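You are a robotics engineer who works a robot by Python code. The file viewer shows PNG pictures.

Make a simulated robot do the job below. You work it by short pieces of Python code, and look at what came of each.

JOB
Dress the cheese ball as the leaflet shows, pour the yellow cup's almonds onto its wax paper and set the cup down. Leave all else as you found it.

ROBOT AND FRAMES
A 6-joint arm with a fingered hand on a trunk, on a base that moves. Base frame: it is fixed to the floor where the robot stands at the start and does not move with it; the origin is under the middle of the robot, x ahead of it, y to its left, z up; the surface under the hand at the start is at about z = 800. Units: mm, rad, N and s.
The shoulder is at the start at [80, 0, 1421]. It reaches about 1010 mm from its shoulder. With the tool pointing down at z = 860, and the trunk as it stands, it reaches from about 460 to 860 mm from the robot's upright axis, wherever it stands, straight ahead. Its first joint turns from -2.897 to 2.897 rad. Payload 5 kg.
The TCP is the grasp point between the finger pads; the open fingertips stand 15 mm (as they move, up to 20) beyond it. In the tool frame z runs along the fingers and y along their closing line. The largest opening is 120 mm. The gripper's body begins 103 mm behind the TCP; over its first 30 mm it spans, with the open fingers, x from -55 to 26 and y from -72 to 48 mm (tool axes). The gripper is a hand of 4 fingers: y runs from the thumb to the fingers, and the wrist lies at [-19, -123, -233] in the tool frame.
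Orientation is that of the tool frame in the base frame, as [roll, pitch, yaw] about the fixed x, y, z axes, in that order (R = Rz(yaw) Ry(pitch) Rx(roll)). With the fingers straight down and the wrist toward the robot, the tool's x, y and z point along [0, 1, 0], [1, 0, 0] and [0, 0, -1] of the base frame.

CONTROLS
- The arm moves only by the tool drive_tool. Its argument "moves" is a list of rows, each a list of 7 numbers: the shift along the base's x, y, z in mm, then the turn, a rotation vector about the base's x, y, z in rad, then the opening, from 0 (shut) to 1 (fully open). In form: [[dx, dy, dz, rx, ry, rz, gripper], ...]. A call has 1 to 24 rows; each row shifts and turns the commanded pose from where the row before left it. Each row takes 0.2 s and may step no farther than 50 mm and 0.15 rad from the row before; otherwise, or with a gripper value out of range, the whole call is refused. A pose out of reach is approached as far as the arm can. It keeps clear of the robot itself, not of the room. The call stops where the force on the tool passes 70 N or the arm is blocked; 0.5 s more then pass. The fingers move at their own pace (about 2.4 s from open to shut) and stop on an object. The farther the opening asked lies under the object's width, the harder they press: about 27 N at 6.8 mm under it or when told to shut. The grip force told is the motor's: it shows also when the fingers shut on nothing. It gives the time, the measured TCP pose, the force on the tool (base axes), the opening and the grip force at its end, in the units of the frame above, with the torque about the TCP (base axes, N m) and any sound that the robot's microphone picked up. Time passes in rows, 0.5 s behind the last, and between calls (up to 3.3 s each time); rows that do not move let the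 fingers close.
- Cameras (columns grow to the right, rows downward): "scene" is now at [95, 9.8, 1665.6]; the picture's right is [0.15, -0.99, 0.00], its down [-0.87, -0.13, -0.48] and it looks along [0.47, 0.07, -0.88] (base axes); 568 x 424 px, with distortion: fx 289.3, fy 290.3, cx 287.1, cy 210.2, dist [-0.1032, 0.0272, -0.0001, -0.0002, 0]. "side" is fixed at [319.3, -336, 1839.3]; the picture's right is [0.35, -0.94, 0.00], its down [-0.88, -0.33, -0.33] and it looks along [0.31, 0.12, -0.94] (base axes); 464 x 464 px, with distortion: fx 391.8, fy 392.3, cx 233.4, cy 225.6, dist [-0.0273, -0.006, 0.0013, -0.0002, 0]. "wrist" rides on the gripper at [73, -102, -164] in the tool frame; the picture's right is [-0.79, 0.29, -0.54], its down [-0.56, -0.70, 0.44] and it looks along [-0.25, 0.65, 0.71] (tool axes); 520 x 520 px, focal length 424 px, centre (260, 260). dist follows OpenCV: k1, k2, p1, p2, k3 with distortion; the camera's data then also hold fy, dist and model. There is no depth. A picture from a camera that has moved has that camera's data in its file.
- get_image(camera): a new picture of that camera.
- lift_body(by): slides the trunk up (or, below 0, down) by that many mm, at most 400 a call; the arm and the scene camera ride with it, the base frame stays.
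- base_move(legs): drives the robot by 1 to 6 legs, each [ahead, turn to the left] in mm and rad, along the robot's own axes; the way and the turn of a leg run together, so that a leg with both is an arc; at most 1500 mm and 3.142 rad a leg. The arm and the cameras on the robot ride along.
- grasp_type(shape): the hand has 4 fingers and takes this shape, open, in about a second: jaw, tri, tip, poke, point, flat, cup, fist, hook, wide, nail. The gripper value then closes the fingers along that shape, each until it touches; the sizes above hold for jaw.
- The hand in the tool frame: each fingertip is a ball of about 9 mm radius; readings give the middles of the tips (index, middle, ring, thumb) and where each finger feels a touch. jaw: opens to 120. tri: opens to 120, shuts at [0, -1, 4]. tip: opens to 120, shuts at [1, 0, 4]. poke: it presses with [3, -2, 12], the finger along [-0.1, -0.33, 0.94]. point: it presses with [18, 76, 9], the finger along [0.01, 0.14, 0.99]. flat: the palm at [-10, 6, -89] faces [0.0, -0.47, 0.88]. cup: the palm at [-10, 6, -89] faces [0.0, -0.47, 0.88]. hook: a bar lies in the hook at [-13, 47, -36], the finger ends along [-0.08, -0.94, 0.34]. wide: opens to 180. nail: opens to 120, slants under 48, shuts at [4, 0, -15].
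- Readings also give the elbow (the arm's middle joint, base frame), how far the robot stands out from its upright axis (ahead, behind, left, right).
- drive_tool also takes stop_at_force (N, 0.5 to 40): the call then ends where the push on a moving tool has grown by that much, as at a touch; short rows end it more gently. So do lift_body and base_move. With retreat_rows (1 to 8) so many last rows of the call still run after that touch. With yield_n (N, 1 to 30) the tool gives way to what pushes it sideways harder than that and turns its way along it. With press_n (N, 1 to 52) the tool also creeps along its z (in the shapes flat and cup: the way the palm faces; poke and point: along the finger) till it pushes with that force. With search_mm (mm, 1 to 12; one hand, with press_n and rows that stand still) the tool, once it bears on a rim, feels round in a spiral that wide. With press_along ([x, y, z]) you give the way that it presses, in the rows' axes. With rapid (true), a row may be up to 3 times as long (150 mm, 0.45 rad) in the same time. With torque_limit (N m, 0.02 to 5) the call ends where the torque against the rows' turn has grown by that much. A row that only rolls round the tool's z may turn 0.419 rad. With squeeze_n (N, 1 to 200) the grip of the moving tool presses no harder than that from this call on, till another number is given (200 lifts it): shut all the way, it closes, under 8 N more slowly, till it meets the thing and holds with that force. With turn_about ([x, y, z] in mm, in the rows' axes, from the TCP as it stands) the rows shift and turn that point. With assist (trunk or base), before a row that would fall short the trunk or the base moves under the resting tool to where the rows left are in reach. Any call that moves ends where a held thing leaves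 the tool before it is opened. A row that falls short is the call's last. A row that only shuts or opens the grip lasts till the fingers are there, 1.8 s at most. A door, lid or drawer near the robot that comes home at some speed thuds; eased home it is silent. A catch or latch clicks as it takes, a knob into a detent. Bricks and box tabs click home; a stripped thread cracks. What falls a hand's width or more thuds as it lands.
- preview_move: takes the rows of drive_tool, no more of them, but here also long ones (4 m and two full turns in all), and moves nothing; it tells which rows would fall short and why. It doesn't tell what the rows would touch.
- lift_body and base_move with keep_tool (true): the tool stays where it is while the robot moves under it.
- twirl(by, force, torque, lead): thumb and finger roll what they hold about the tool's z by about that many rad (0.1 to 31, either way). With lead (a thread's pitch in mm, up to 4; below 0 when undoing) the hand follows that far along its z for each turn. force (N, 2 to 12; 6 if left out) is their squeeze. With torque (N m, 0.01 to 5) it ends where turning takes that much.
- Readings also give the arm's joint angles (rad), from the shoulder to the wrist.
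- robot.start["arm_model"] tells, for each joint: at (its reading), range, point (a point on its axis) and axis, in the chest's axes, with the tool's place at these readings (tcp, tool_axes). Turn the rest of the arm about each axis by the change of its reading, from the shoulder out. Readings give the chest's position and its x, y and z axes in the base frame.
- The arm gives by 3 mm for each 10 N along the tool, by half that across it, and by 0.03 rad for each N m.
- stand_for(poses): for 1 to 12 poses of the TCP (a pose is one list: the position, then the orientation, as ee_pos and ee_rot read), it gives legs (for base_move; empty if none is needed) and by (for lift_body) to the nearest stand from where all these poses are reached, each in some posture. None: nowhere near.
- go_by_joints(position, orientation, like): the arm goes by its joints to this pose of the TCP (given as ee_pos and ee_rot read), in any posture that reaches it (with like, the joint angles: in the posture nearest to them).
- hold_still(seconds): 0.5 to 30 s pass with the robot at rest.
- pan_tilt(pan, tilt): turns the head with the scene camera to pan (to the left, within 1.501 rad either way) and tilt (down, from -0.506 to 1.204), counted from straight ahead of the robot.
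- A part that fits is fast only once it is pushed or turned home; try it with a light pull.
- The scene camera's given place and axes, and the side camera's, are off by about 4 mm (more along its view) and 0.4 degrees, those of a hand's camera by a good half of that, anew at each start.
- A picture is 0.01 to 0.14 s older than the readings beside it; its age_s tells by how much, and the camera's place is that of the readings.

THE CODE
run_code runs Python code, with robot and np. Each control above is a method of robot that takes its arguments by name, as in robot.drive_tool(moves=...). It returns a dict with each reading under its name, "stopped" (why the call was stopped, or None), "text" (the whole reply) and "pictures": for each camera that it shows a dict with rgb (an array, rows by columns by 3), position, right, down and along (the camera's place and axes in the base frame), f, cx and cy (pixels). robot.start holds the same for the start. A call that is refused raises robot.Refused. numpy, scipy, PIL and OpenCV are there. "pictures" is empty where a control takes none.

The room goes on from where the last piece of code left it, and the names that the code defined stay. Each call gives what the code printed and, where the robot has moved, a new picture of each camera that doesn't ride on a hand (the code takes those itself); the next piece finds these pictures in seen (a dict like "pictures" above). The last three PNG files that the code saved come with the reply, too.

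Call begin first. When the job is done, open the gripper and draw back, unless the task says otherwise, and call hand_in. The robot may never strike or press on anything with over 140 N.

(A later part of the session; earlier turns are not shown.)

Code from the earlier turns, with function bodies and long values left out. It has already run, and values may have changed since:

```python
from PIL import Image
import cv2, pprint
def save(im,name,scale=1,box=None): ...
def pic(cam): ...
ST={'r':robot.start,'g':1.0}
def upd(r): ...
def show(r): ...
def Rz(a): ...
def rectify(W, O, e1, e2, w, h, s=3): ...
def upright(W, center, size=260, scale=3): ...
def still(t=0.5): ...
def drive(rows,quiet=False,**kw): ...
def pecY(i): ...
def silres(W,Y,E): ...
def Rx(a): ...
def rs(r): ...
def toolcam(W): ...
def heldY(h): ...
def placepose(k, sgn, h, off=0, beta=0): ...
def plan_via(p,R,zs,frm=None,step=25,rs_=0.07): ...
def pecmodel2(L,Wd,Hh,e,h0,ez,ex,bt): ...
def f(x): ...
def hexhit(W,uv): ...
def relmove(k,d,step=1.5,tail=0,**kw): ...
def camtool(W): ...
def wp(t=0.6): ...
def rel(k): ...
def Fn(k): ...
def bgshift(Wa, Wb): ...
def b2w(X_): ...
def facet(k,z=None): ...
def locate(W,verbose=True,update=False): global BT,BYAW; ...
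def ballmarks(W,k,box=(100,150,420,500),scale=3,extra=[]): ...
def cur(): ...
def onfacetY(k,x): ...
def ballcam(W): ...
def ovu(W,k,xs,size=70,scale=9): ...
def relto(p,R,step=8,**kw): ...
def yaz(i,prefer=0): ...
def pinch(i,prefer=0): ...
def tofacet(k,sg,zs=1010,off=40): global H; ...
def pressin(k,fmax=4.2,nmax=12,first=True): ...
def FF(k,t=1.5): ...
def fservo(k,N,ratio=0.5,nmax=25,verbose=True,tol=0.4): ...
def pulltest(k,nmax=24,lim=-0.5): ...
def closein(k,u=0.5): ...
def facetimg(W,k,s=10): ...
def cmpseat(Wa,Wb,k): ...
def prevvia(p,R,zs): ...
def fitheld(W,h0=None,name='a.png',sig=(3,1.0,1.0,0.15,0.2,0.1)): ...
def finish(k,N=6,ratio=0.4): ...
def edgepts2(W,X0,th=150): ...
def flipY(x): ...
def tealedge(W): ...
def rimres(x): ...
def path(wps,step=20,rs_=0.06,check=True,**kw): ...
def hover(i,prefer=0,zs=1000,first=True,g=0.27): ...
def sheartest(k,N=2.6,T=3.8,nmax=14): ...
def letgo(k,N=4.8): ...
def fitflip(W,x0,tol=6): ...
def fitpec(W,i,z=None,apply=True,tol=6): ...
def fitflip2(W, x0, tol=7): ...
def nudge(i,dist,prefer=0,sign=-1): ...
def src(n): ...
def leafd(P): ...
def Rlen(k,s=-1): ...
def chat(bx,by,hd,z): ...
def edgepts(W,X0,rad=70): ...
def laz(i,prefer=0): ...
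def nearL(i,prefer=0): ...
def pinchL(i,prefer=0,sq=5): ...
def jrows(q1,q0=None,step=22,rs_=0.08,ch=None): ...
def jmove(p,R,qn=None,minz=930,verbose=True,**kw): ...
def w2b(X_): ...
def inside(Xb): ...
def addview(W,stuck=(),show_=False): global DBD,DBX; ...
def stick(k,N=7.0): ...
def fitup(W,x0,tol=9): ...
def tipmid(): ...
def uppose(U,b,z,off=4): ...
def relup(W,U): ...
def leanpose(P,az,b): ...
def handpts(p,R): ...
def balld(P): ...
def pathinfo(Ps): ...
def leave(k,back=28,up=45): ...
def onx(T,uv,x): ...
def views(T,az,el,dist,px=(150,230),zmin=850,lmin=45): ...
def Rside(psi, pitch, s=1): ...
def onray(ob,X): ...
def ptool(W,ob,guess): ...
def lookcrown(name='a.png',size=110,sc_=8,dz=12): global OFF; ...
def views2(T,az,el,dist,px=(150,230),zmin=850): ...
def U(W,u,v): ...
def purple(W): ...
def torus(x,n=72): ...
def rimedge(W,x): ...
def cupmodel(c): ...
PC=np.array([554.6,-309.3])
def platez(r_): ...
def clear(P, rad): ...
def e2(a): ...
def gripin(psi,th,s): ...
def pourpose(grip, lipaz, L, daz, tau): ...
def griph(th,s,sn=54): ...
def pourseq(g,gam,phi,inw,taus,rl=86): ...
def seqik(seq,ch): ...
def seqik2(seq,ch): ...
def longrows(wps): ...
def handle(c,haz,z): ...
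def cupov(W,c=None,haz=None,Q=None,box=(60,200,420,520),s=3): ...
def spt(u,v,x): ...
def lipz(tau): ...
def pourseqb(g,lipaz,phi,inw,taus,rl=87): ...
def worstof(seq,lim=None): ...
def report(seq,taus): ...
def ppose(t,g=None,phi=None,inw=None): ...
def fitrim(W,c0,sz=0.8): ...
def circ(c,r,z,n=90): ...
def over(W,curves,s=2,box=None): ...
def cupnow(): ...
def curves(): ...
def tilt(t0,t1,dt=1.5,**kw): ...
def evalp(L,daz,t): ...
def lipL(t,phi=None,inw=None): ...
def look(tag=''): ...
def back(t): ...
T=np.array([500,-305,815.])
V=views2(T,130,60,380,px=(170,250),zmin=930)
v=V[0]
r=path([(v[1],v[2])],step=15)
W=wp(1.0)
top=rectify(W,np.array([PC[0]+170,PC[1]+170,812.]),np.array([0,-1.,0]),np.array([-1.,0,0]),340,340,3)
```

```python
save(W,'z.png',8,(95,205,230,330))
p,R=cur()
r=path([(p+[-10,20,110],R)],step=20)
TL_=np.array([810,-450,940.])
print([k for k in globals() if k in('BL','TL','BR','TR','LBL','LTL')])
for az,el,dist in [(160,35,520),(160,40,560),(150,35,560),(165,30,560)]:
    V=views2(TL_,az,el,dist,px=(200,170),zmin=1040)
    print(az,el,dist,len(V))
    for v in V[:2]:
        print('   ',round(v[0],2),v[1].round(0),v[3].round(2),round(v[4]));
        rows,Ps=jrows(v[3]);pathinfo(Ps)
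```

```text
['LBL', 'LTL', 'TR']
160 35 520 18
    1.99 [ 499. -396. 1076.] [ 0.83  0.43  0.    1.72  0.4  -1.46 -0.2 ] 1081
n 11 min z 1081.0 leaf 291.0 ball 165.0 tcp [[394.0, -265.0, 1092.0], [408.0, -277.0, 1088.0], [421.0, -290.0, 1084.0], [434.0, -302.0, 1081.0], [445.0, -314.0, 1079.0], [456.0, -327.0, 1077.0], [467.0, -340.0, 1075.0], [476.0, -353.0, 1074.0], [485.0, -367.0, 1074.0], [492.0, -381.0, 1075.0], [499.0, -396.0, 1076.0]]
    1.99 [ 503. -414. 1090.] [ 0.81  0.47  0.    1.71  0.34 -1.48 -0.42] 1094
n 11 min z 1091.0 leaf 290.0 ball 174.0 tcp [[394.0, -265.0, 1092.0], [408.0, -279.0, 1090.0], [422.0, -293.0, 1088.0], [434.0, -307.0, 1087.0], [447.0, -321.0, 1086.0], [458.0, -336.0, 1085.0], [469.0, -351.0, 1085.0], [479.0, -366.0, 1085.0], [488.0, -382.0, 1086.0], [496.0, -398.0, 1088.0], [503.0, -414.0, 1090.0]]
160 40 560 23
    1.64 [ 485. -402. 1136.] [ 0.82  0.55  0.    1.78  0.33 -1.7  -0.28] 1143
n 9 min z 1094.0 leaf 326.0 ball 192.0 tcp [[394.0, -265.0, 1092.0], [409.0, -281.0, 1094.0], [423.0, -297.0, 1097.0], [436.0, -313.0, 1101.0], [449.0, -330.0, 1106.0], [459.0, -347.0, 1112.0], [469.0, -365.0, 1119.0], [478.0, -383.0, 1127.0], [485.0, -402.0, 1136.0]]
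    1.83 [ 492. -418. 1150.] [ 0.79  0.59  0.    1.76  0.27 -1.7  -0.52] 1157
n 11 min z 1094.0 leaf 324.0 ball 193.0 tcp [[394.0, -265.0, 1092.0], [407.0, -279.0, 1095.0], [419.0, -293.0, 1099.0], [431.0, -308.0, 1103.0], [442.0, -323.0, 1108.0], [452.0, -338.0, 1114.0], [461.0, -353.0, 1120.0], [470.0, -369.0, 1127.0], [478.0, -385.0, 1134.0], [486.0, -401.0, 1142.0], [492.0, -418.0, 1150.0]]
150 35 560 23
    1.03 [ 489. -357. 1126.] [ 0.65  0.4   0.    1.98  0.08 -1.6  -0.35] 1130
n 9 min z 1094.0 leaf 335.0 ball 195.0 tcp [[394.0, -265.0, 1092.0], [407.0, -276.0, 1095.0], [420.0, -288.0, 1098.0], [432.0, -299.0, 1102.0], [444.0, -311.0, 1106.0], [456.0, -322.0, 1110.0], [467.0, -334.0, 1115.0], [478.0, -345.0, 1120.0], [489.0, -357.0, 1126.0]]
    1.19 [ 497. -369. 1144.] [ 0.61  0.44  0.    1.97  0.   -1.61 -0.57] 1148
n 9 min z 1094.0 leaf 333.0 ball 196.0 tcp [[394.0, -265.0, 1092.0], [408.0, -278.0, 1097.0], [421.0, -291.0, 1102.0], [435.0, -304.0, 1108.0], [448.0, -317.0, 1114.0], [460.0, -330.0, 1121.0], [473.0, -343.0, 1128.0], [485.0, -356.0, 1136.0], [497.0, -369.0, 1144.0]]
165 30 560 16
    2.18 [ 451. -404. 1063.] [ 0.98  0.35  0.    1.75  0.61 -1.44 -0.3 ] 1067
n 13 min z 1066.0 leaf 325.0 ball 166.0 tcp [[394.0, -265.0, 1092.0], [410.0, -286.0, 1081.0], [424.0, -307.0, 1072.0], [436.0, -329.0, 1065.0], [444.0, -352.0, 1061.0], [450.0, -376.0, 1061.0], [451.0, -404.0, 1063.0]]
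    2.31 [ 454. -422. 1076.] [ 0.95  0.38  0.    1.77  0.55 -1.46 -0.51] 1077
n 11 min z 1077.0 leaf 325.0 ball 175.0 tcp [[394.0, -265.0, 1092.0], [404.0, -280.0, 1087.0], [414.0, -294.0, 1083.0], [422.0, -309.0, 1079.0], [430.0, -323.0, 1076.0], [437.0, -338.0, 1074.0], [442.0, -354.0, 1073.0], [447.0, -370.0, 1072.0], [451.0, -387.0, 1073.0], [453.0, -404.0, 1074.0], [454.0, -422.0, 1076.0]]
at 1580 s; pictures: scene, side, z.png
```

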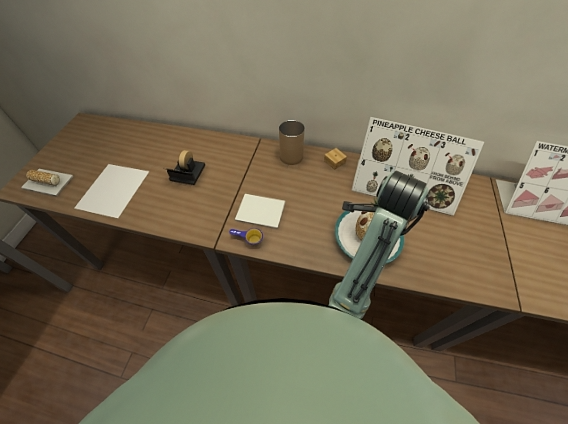

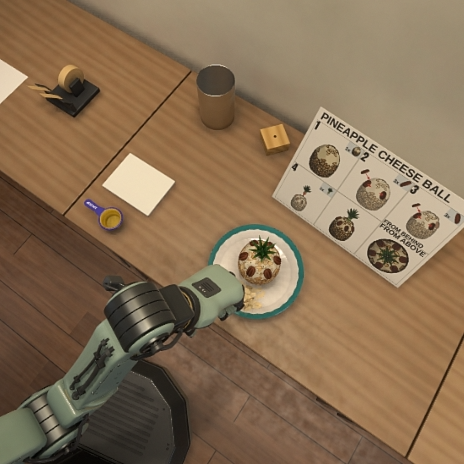

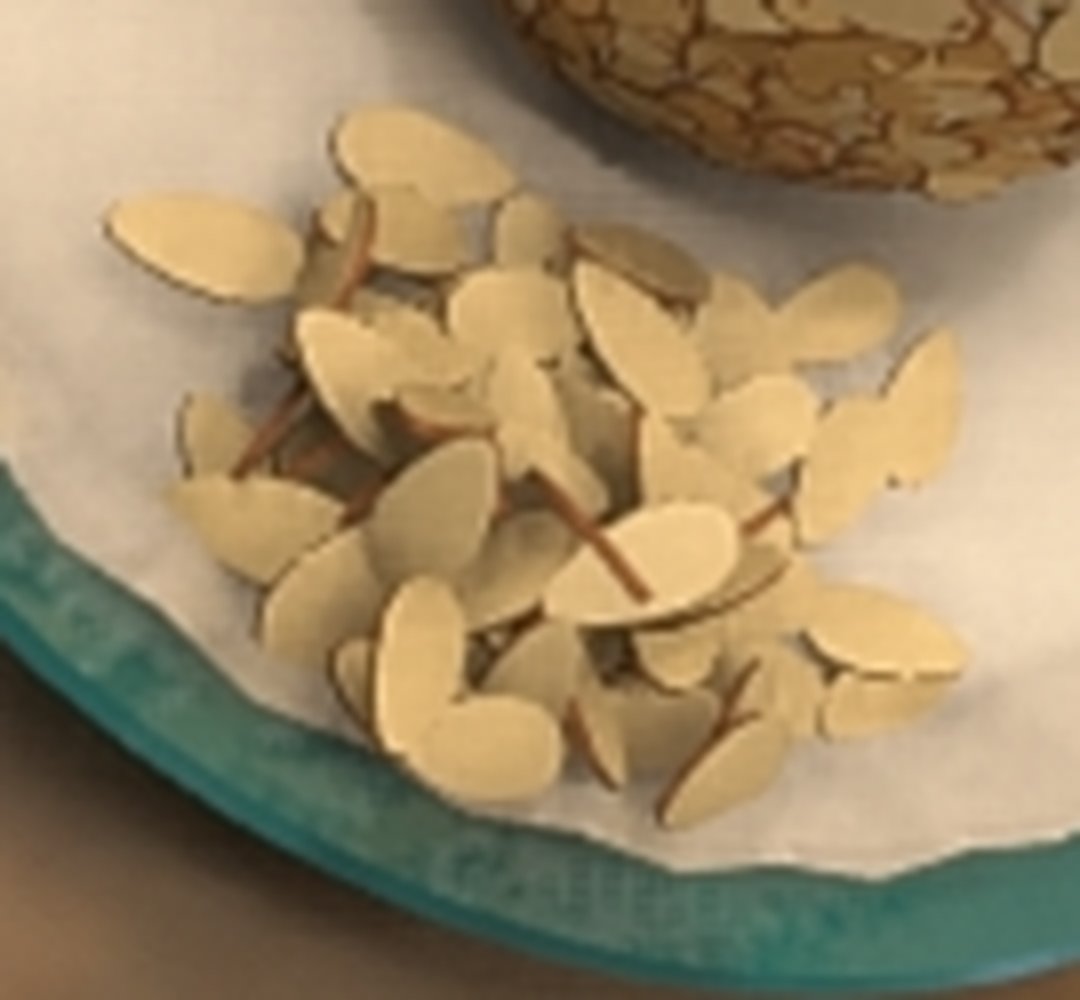

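```python
V=views2(TL_,150,35,560,px=(200,170),zmin=1040);v=V[0]
r=jmove(v[1],v[2],qn=v[3],minz=1080)
W=wp(1.0);save(W,'w.png',2)
Image.fromarray(upright(W,TL_,520,2.2)).save('u.png')
```

```text
q [ 0.65  0.4   0.    1.98  0.08 -1.6  -0.35]
n 9 min z 1094.0 leaf 335.0 ball 195.0 tcp [[394.0, -265.0, 1092.0], [407.0, -276.0, 1095.0], [420.0, -288.0, 1098.0], [432.0, -299.0, 1102.0], [444.0, -311.0, 1106.0], [456.0, -322.0, 1110.0], [467.0, -334.0, 1115.0], [478.0, -345.0, 1120.0], [489.0, -357.0, 1126.0]]
at 1583 s; pictures: scene, side, w.png, u.png
```

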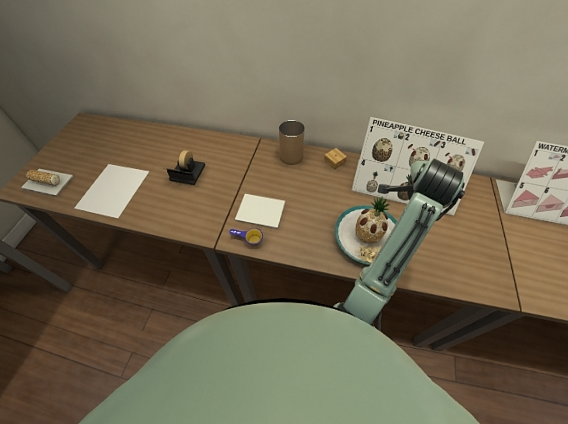

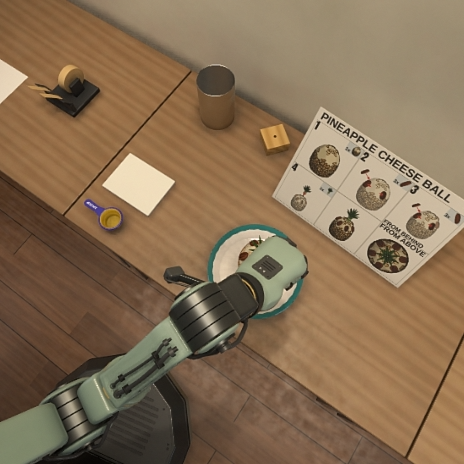

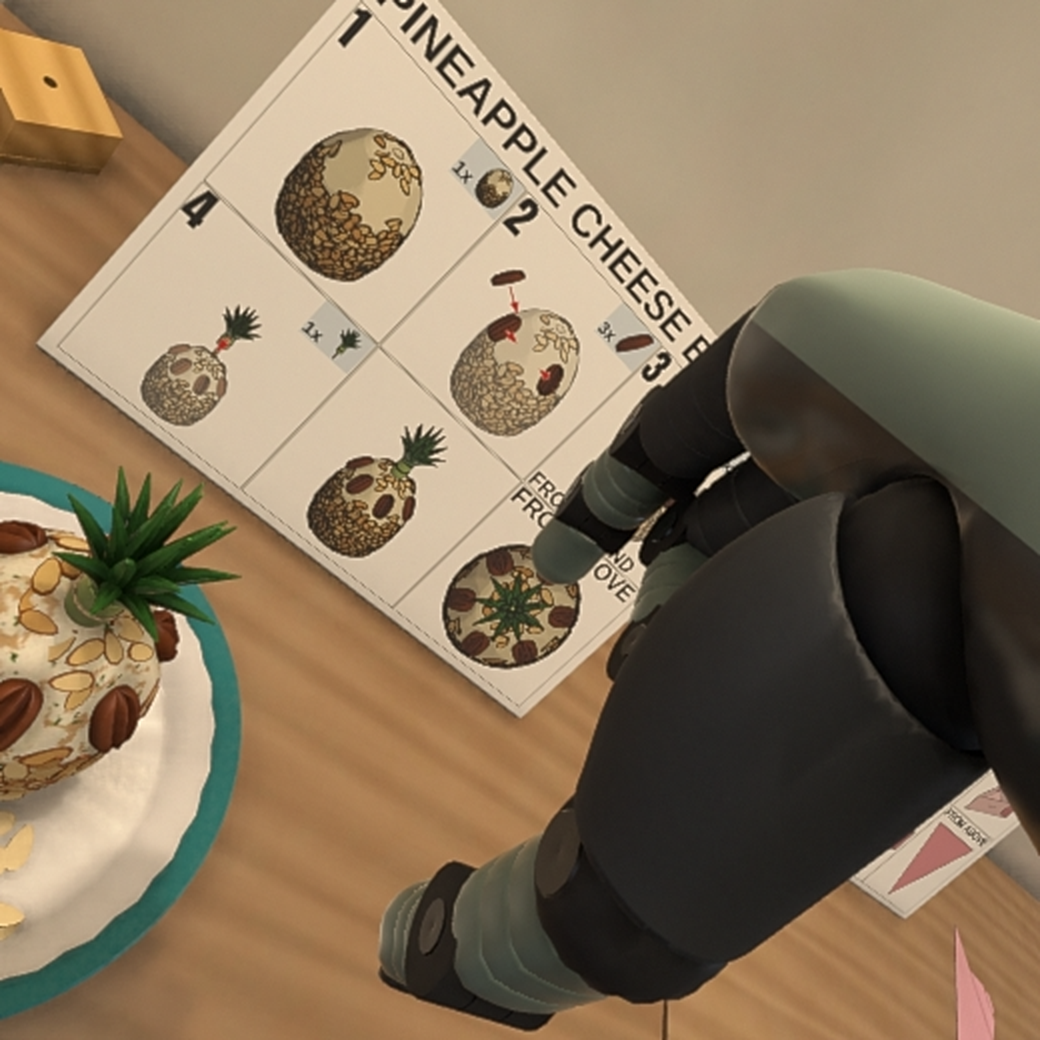

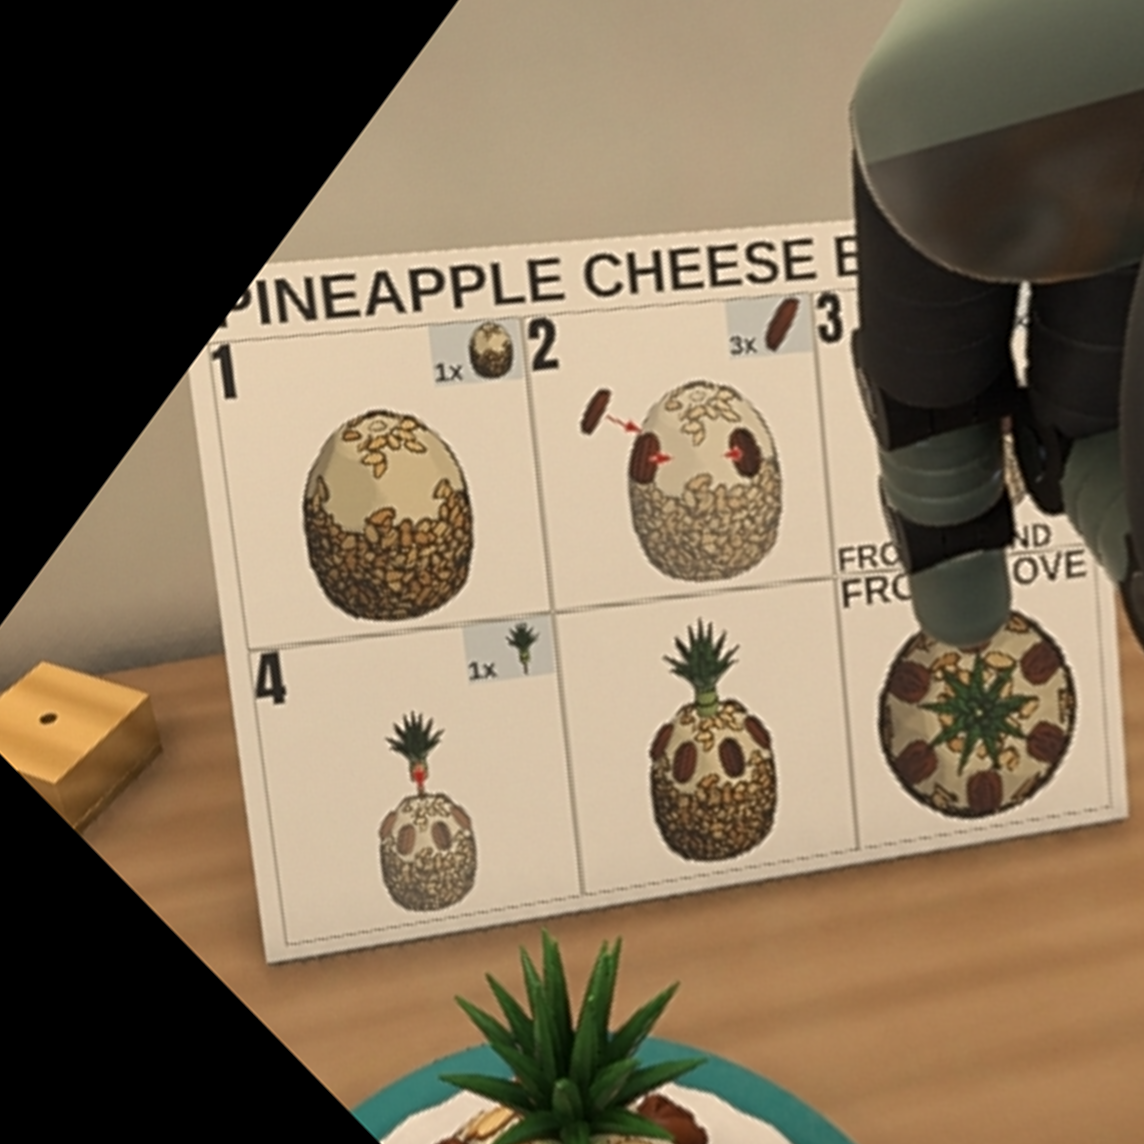

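```python
p,R=cur()
R2=Rz(0.75)@R
r=path([(p+[-60,30,20],R),((470,30,1150),R2)],step=22,rs_=0.07)
r=drive([[0,0,0,0,0,0,1.0]])
r=upd(robot.base_move(legs=[[-120,0]]));show(r)
still(3)
S=pic('side');S0=robot.start['pictures']['side']
a=np.asarray(S0['rgb'],np.uint8);b=np.asarray(S['rgb'],np.uint8)
d=np.clip(np.abs(cv2.GaussianBlur(a,(3,3),0).astype(int)-cv2.GaussianBlur(b,(3,3),0).astype(int))*3,0,255).astype(np.uint8)
Image.fromarray(np.hstack([a,b])).resize((1856,928),Image.LANCZOS).save('cmp.png')
Image.fromarray(d).resize((928,928),Image.LANCZOS).save('d.png')
save(S,'s.png',4,(70,180,330,380))
```

```text
pos [472.7, 30.5, 1151.6] rot [3.035, 0.19, 1.957] F [0.2, -0.1, 1.0] M [0.04, 0.03, 0.02] open 110.4 gf 0.1 q [0.0, 0.222, 0.0, 2.398, 0.147, -1.855, -0.377] stop None
    {'mean force': [-0.16, -0.04, 0.06], "joints allow a turn about the tool's z of": [1.396, -0.349]}
pos [350.7, 33.0, 1151.8] rot [3.033, 0.19, 1.958] F [0.0, 0.4, -0.1] M [0.02, -0.03, -0.02] open 110.4 gf 0.0 q [0.0, 0.222, 0.0, 2.4, 0.147, -1.857, -0.377] stop None
at 1598 s; pictures: scene, side, cmp.png, d.png, s.png
```

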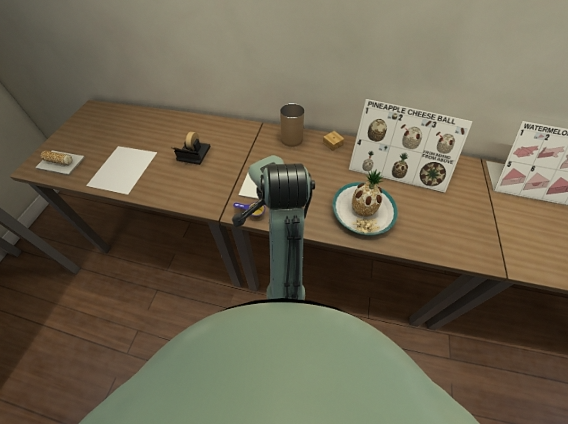

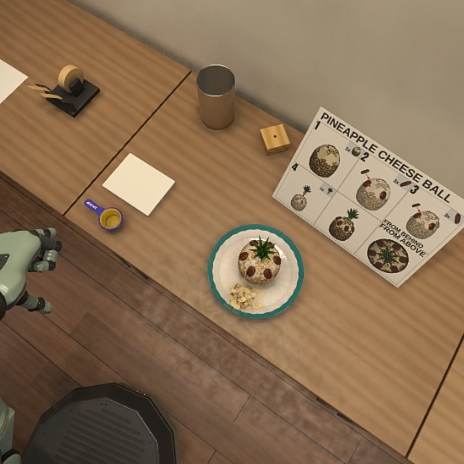

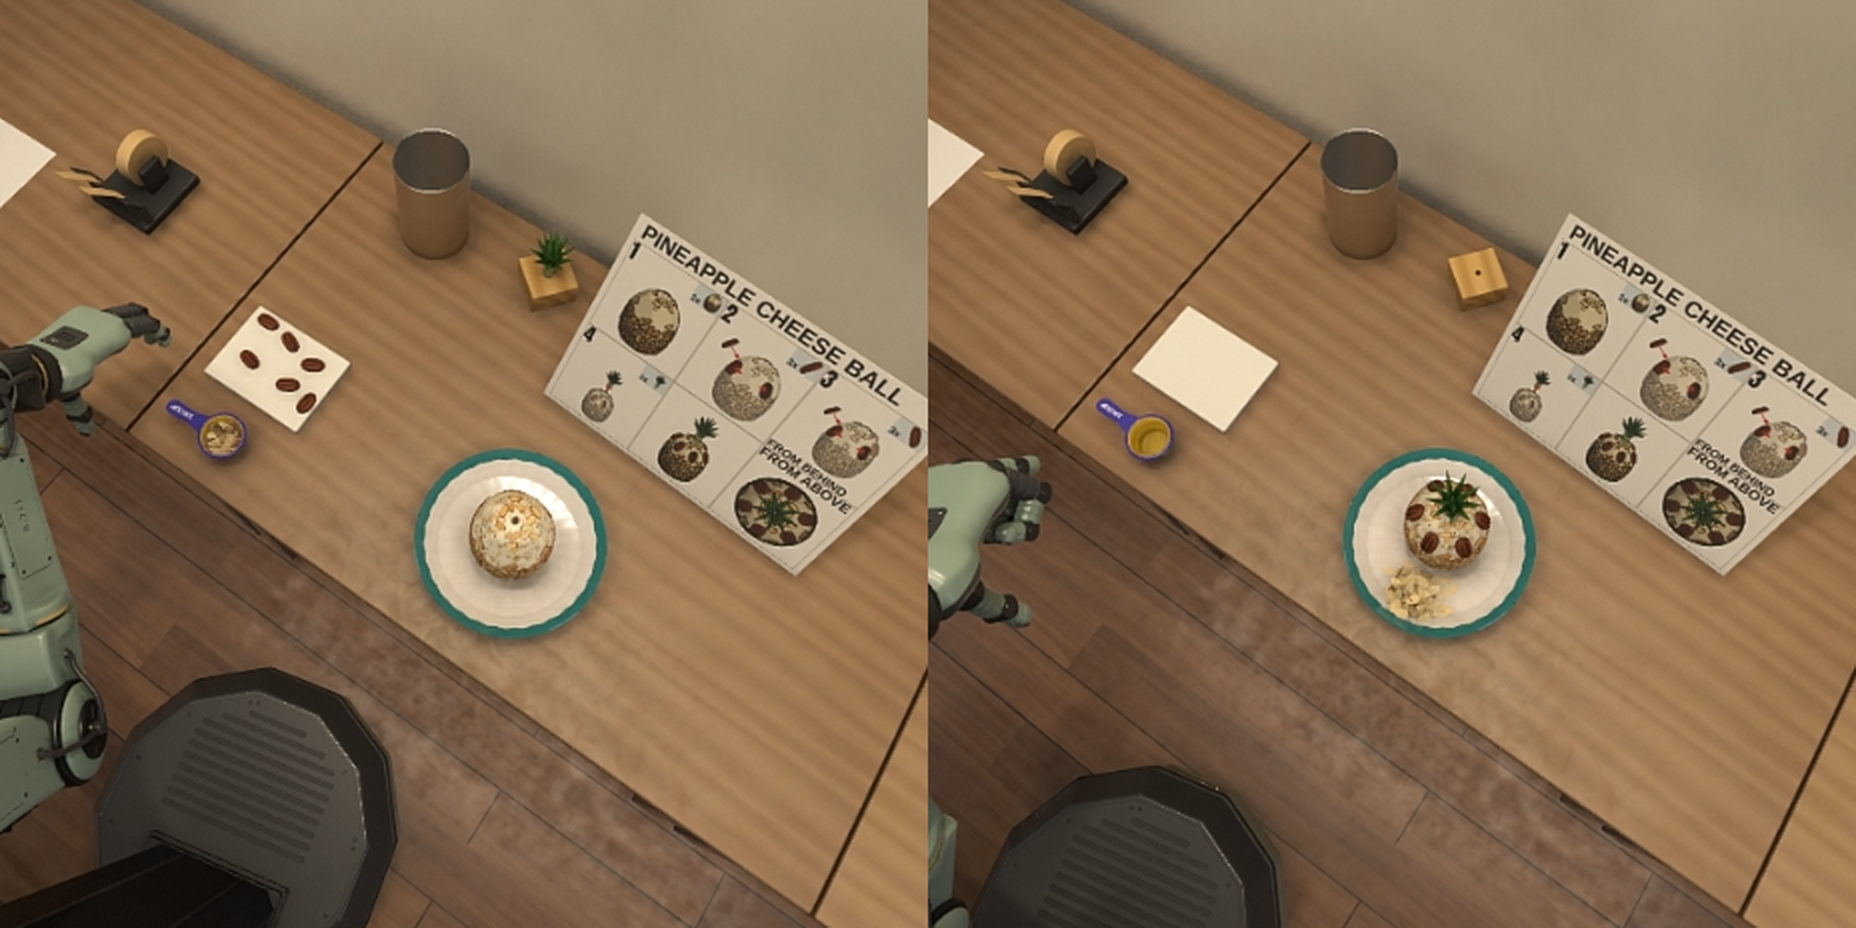

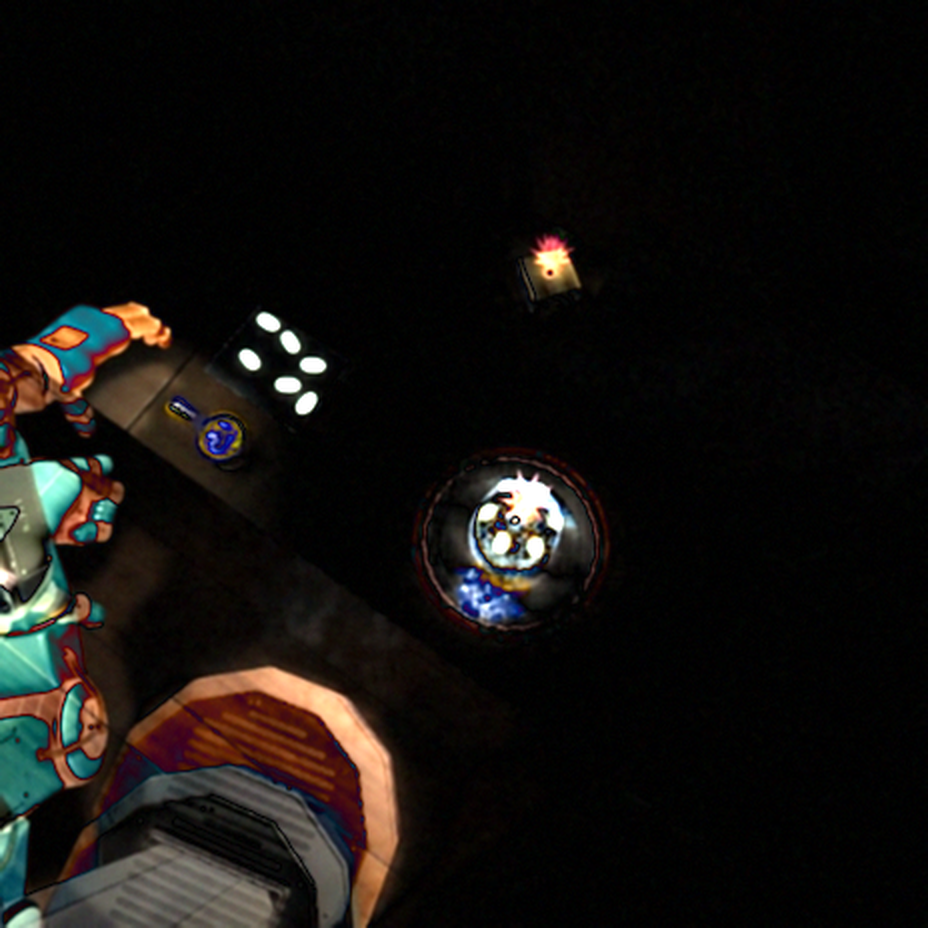

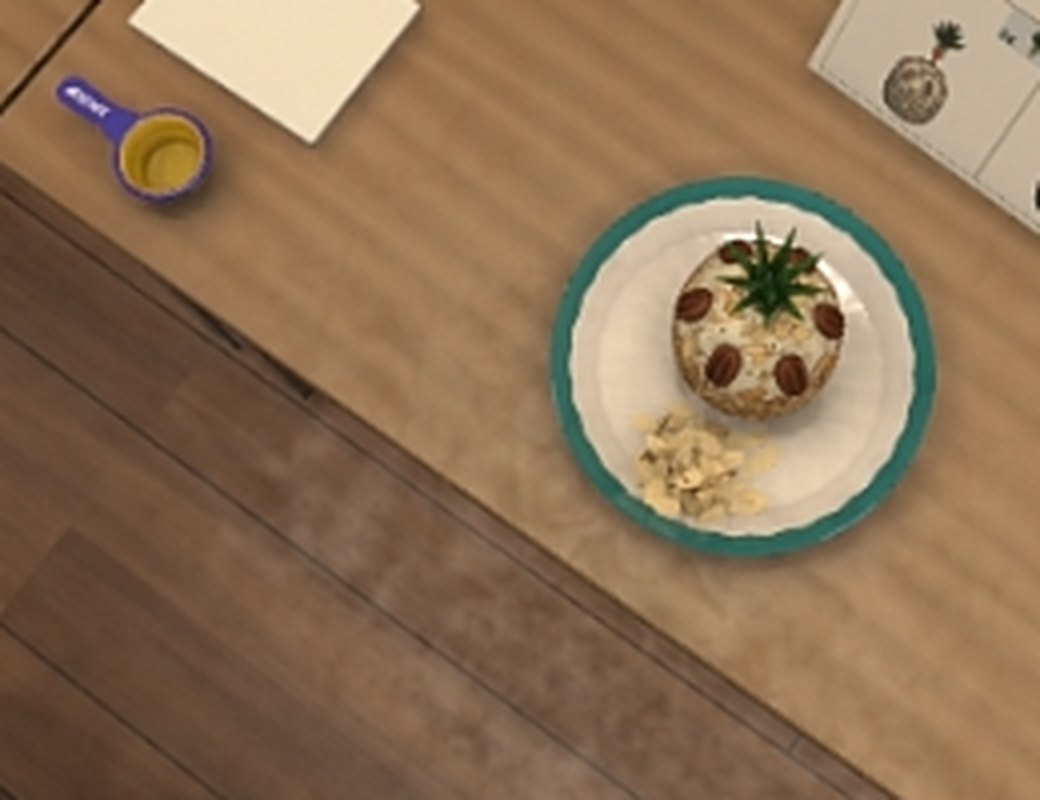

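```python
Sa=pic('side')
r=upd(robot.base_move(legs=[[-60,0]]));still(1)
Sb=pic('side')
f_=lambda S_:np.array(Image.fromarray(S_['rgb']).crop((90,364,190,444)).resize((800,640),Image.LANCZOS))
Image.fromarray(np.hstack([f_(Sa),f_(Sb)])).save('z.png')
```

```text
at 1602 s; pictures: scene, side, z.png
```

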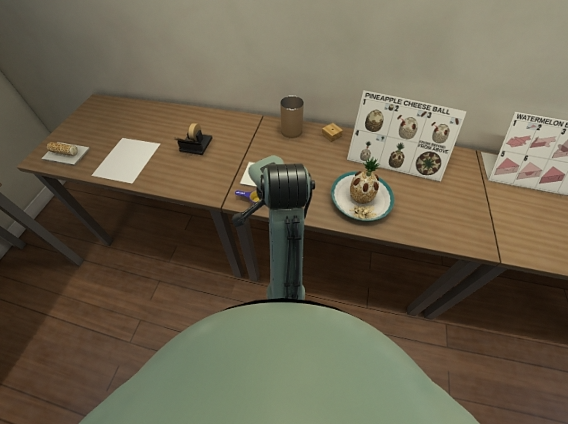

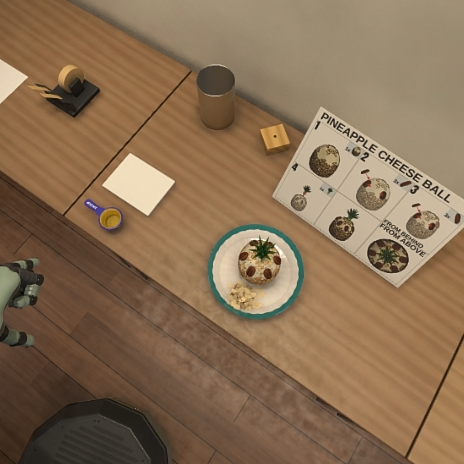

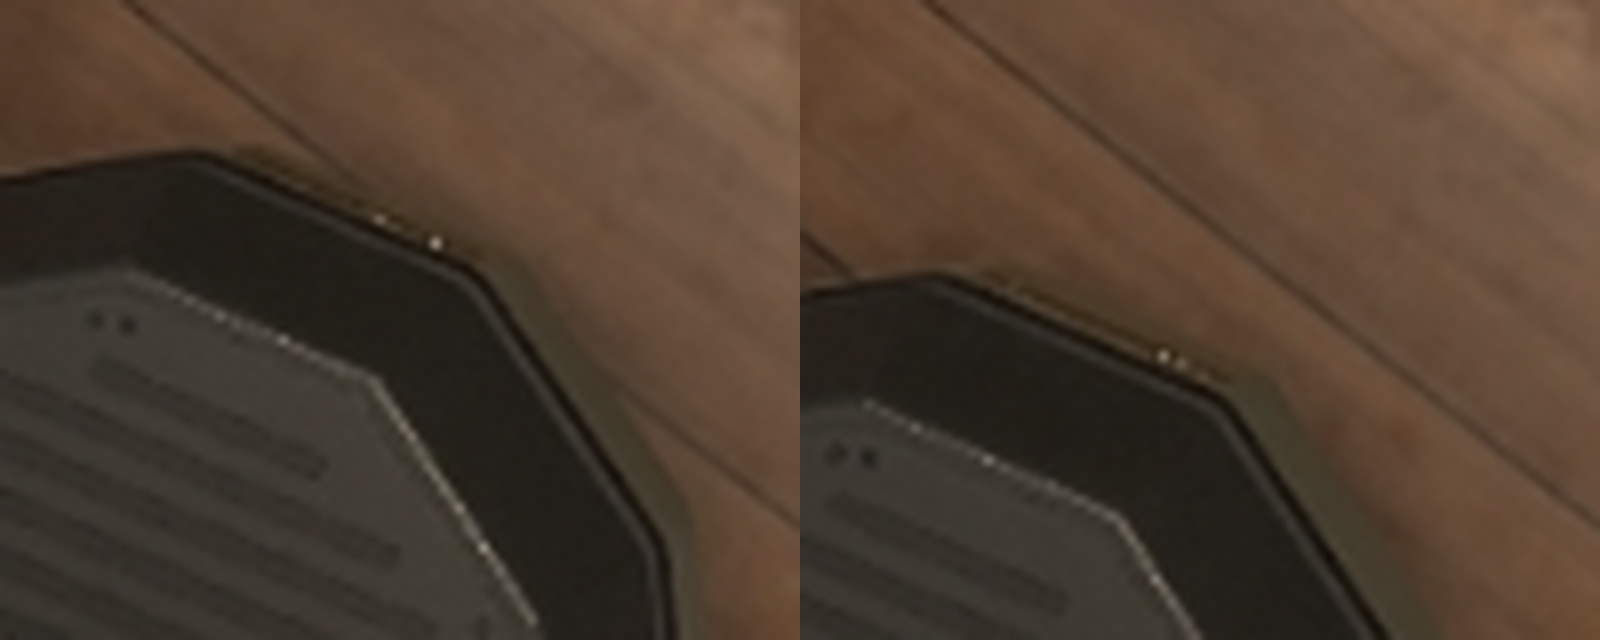

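Request:
hand_in()

```text
Handed in.
```

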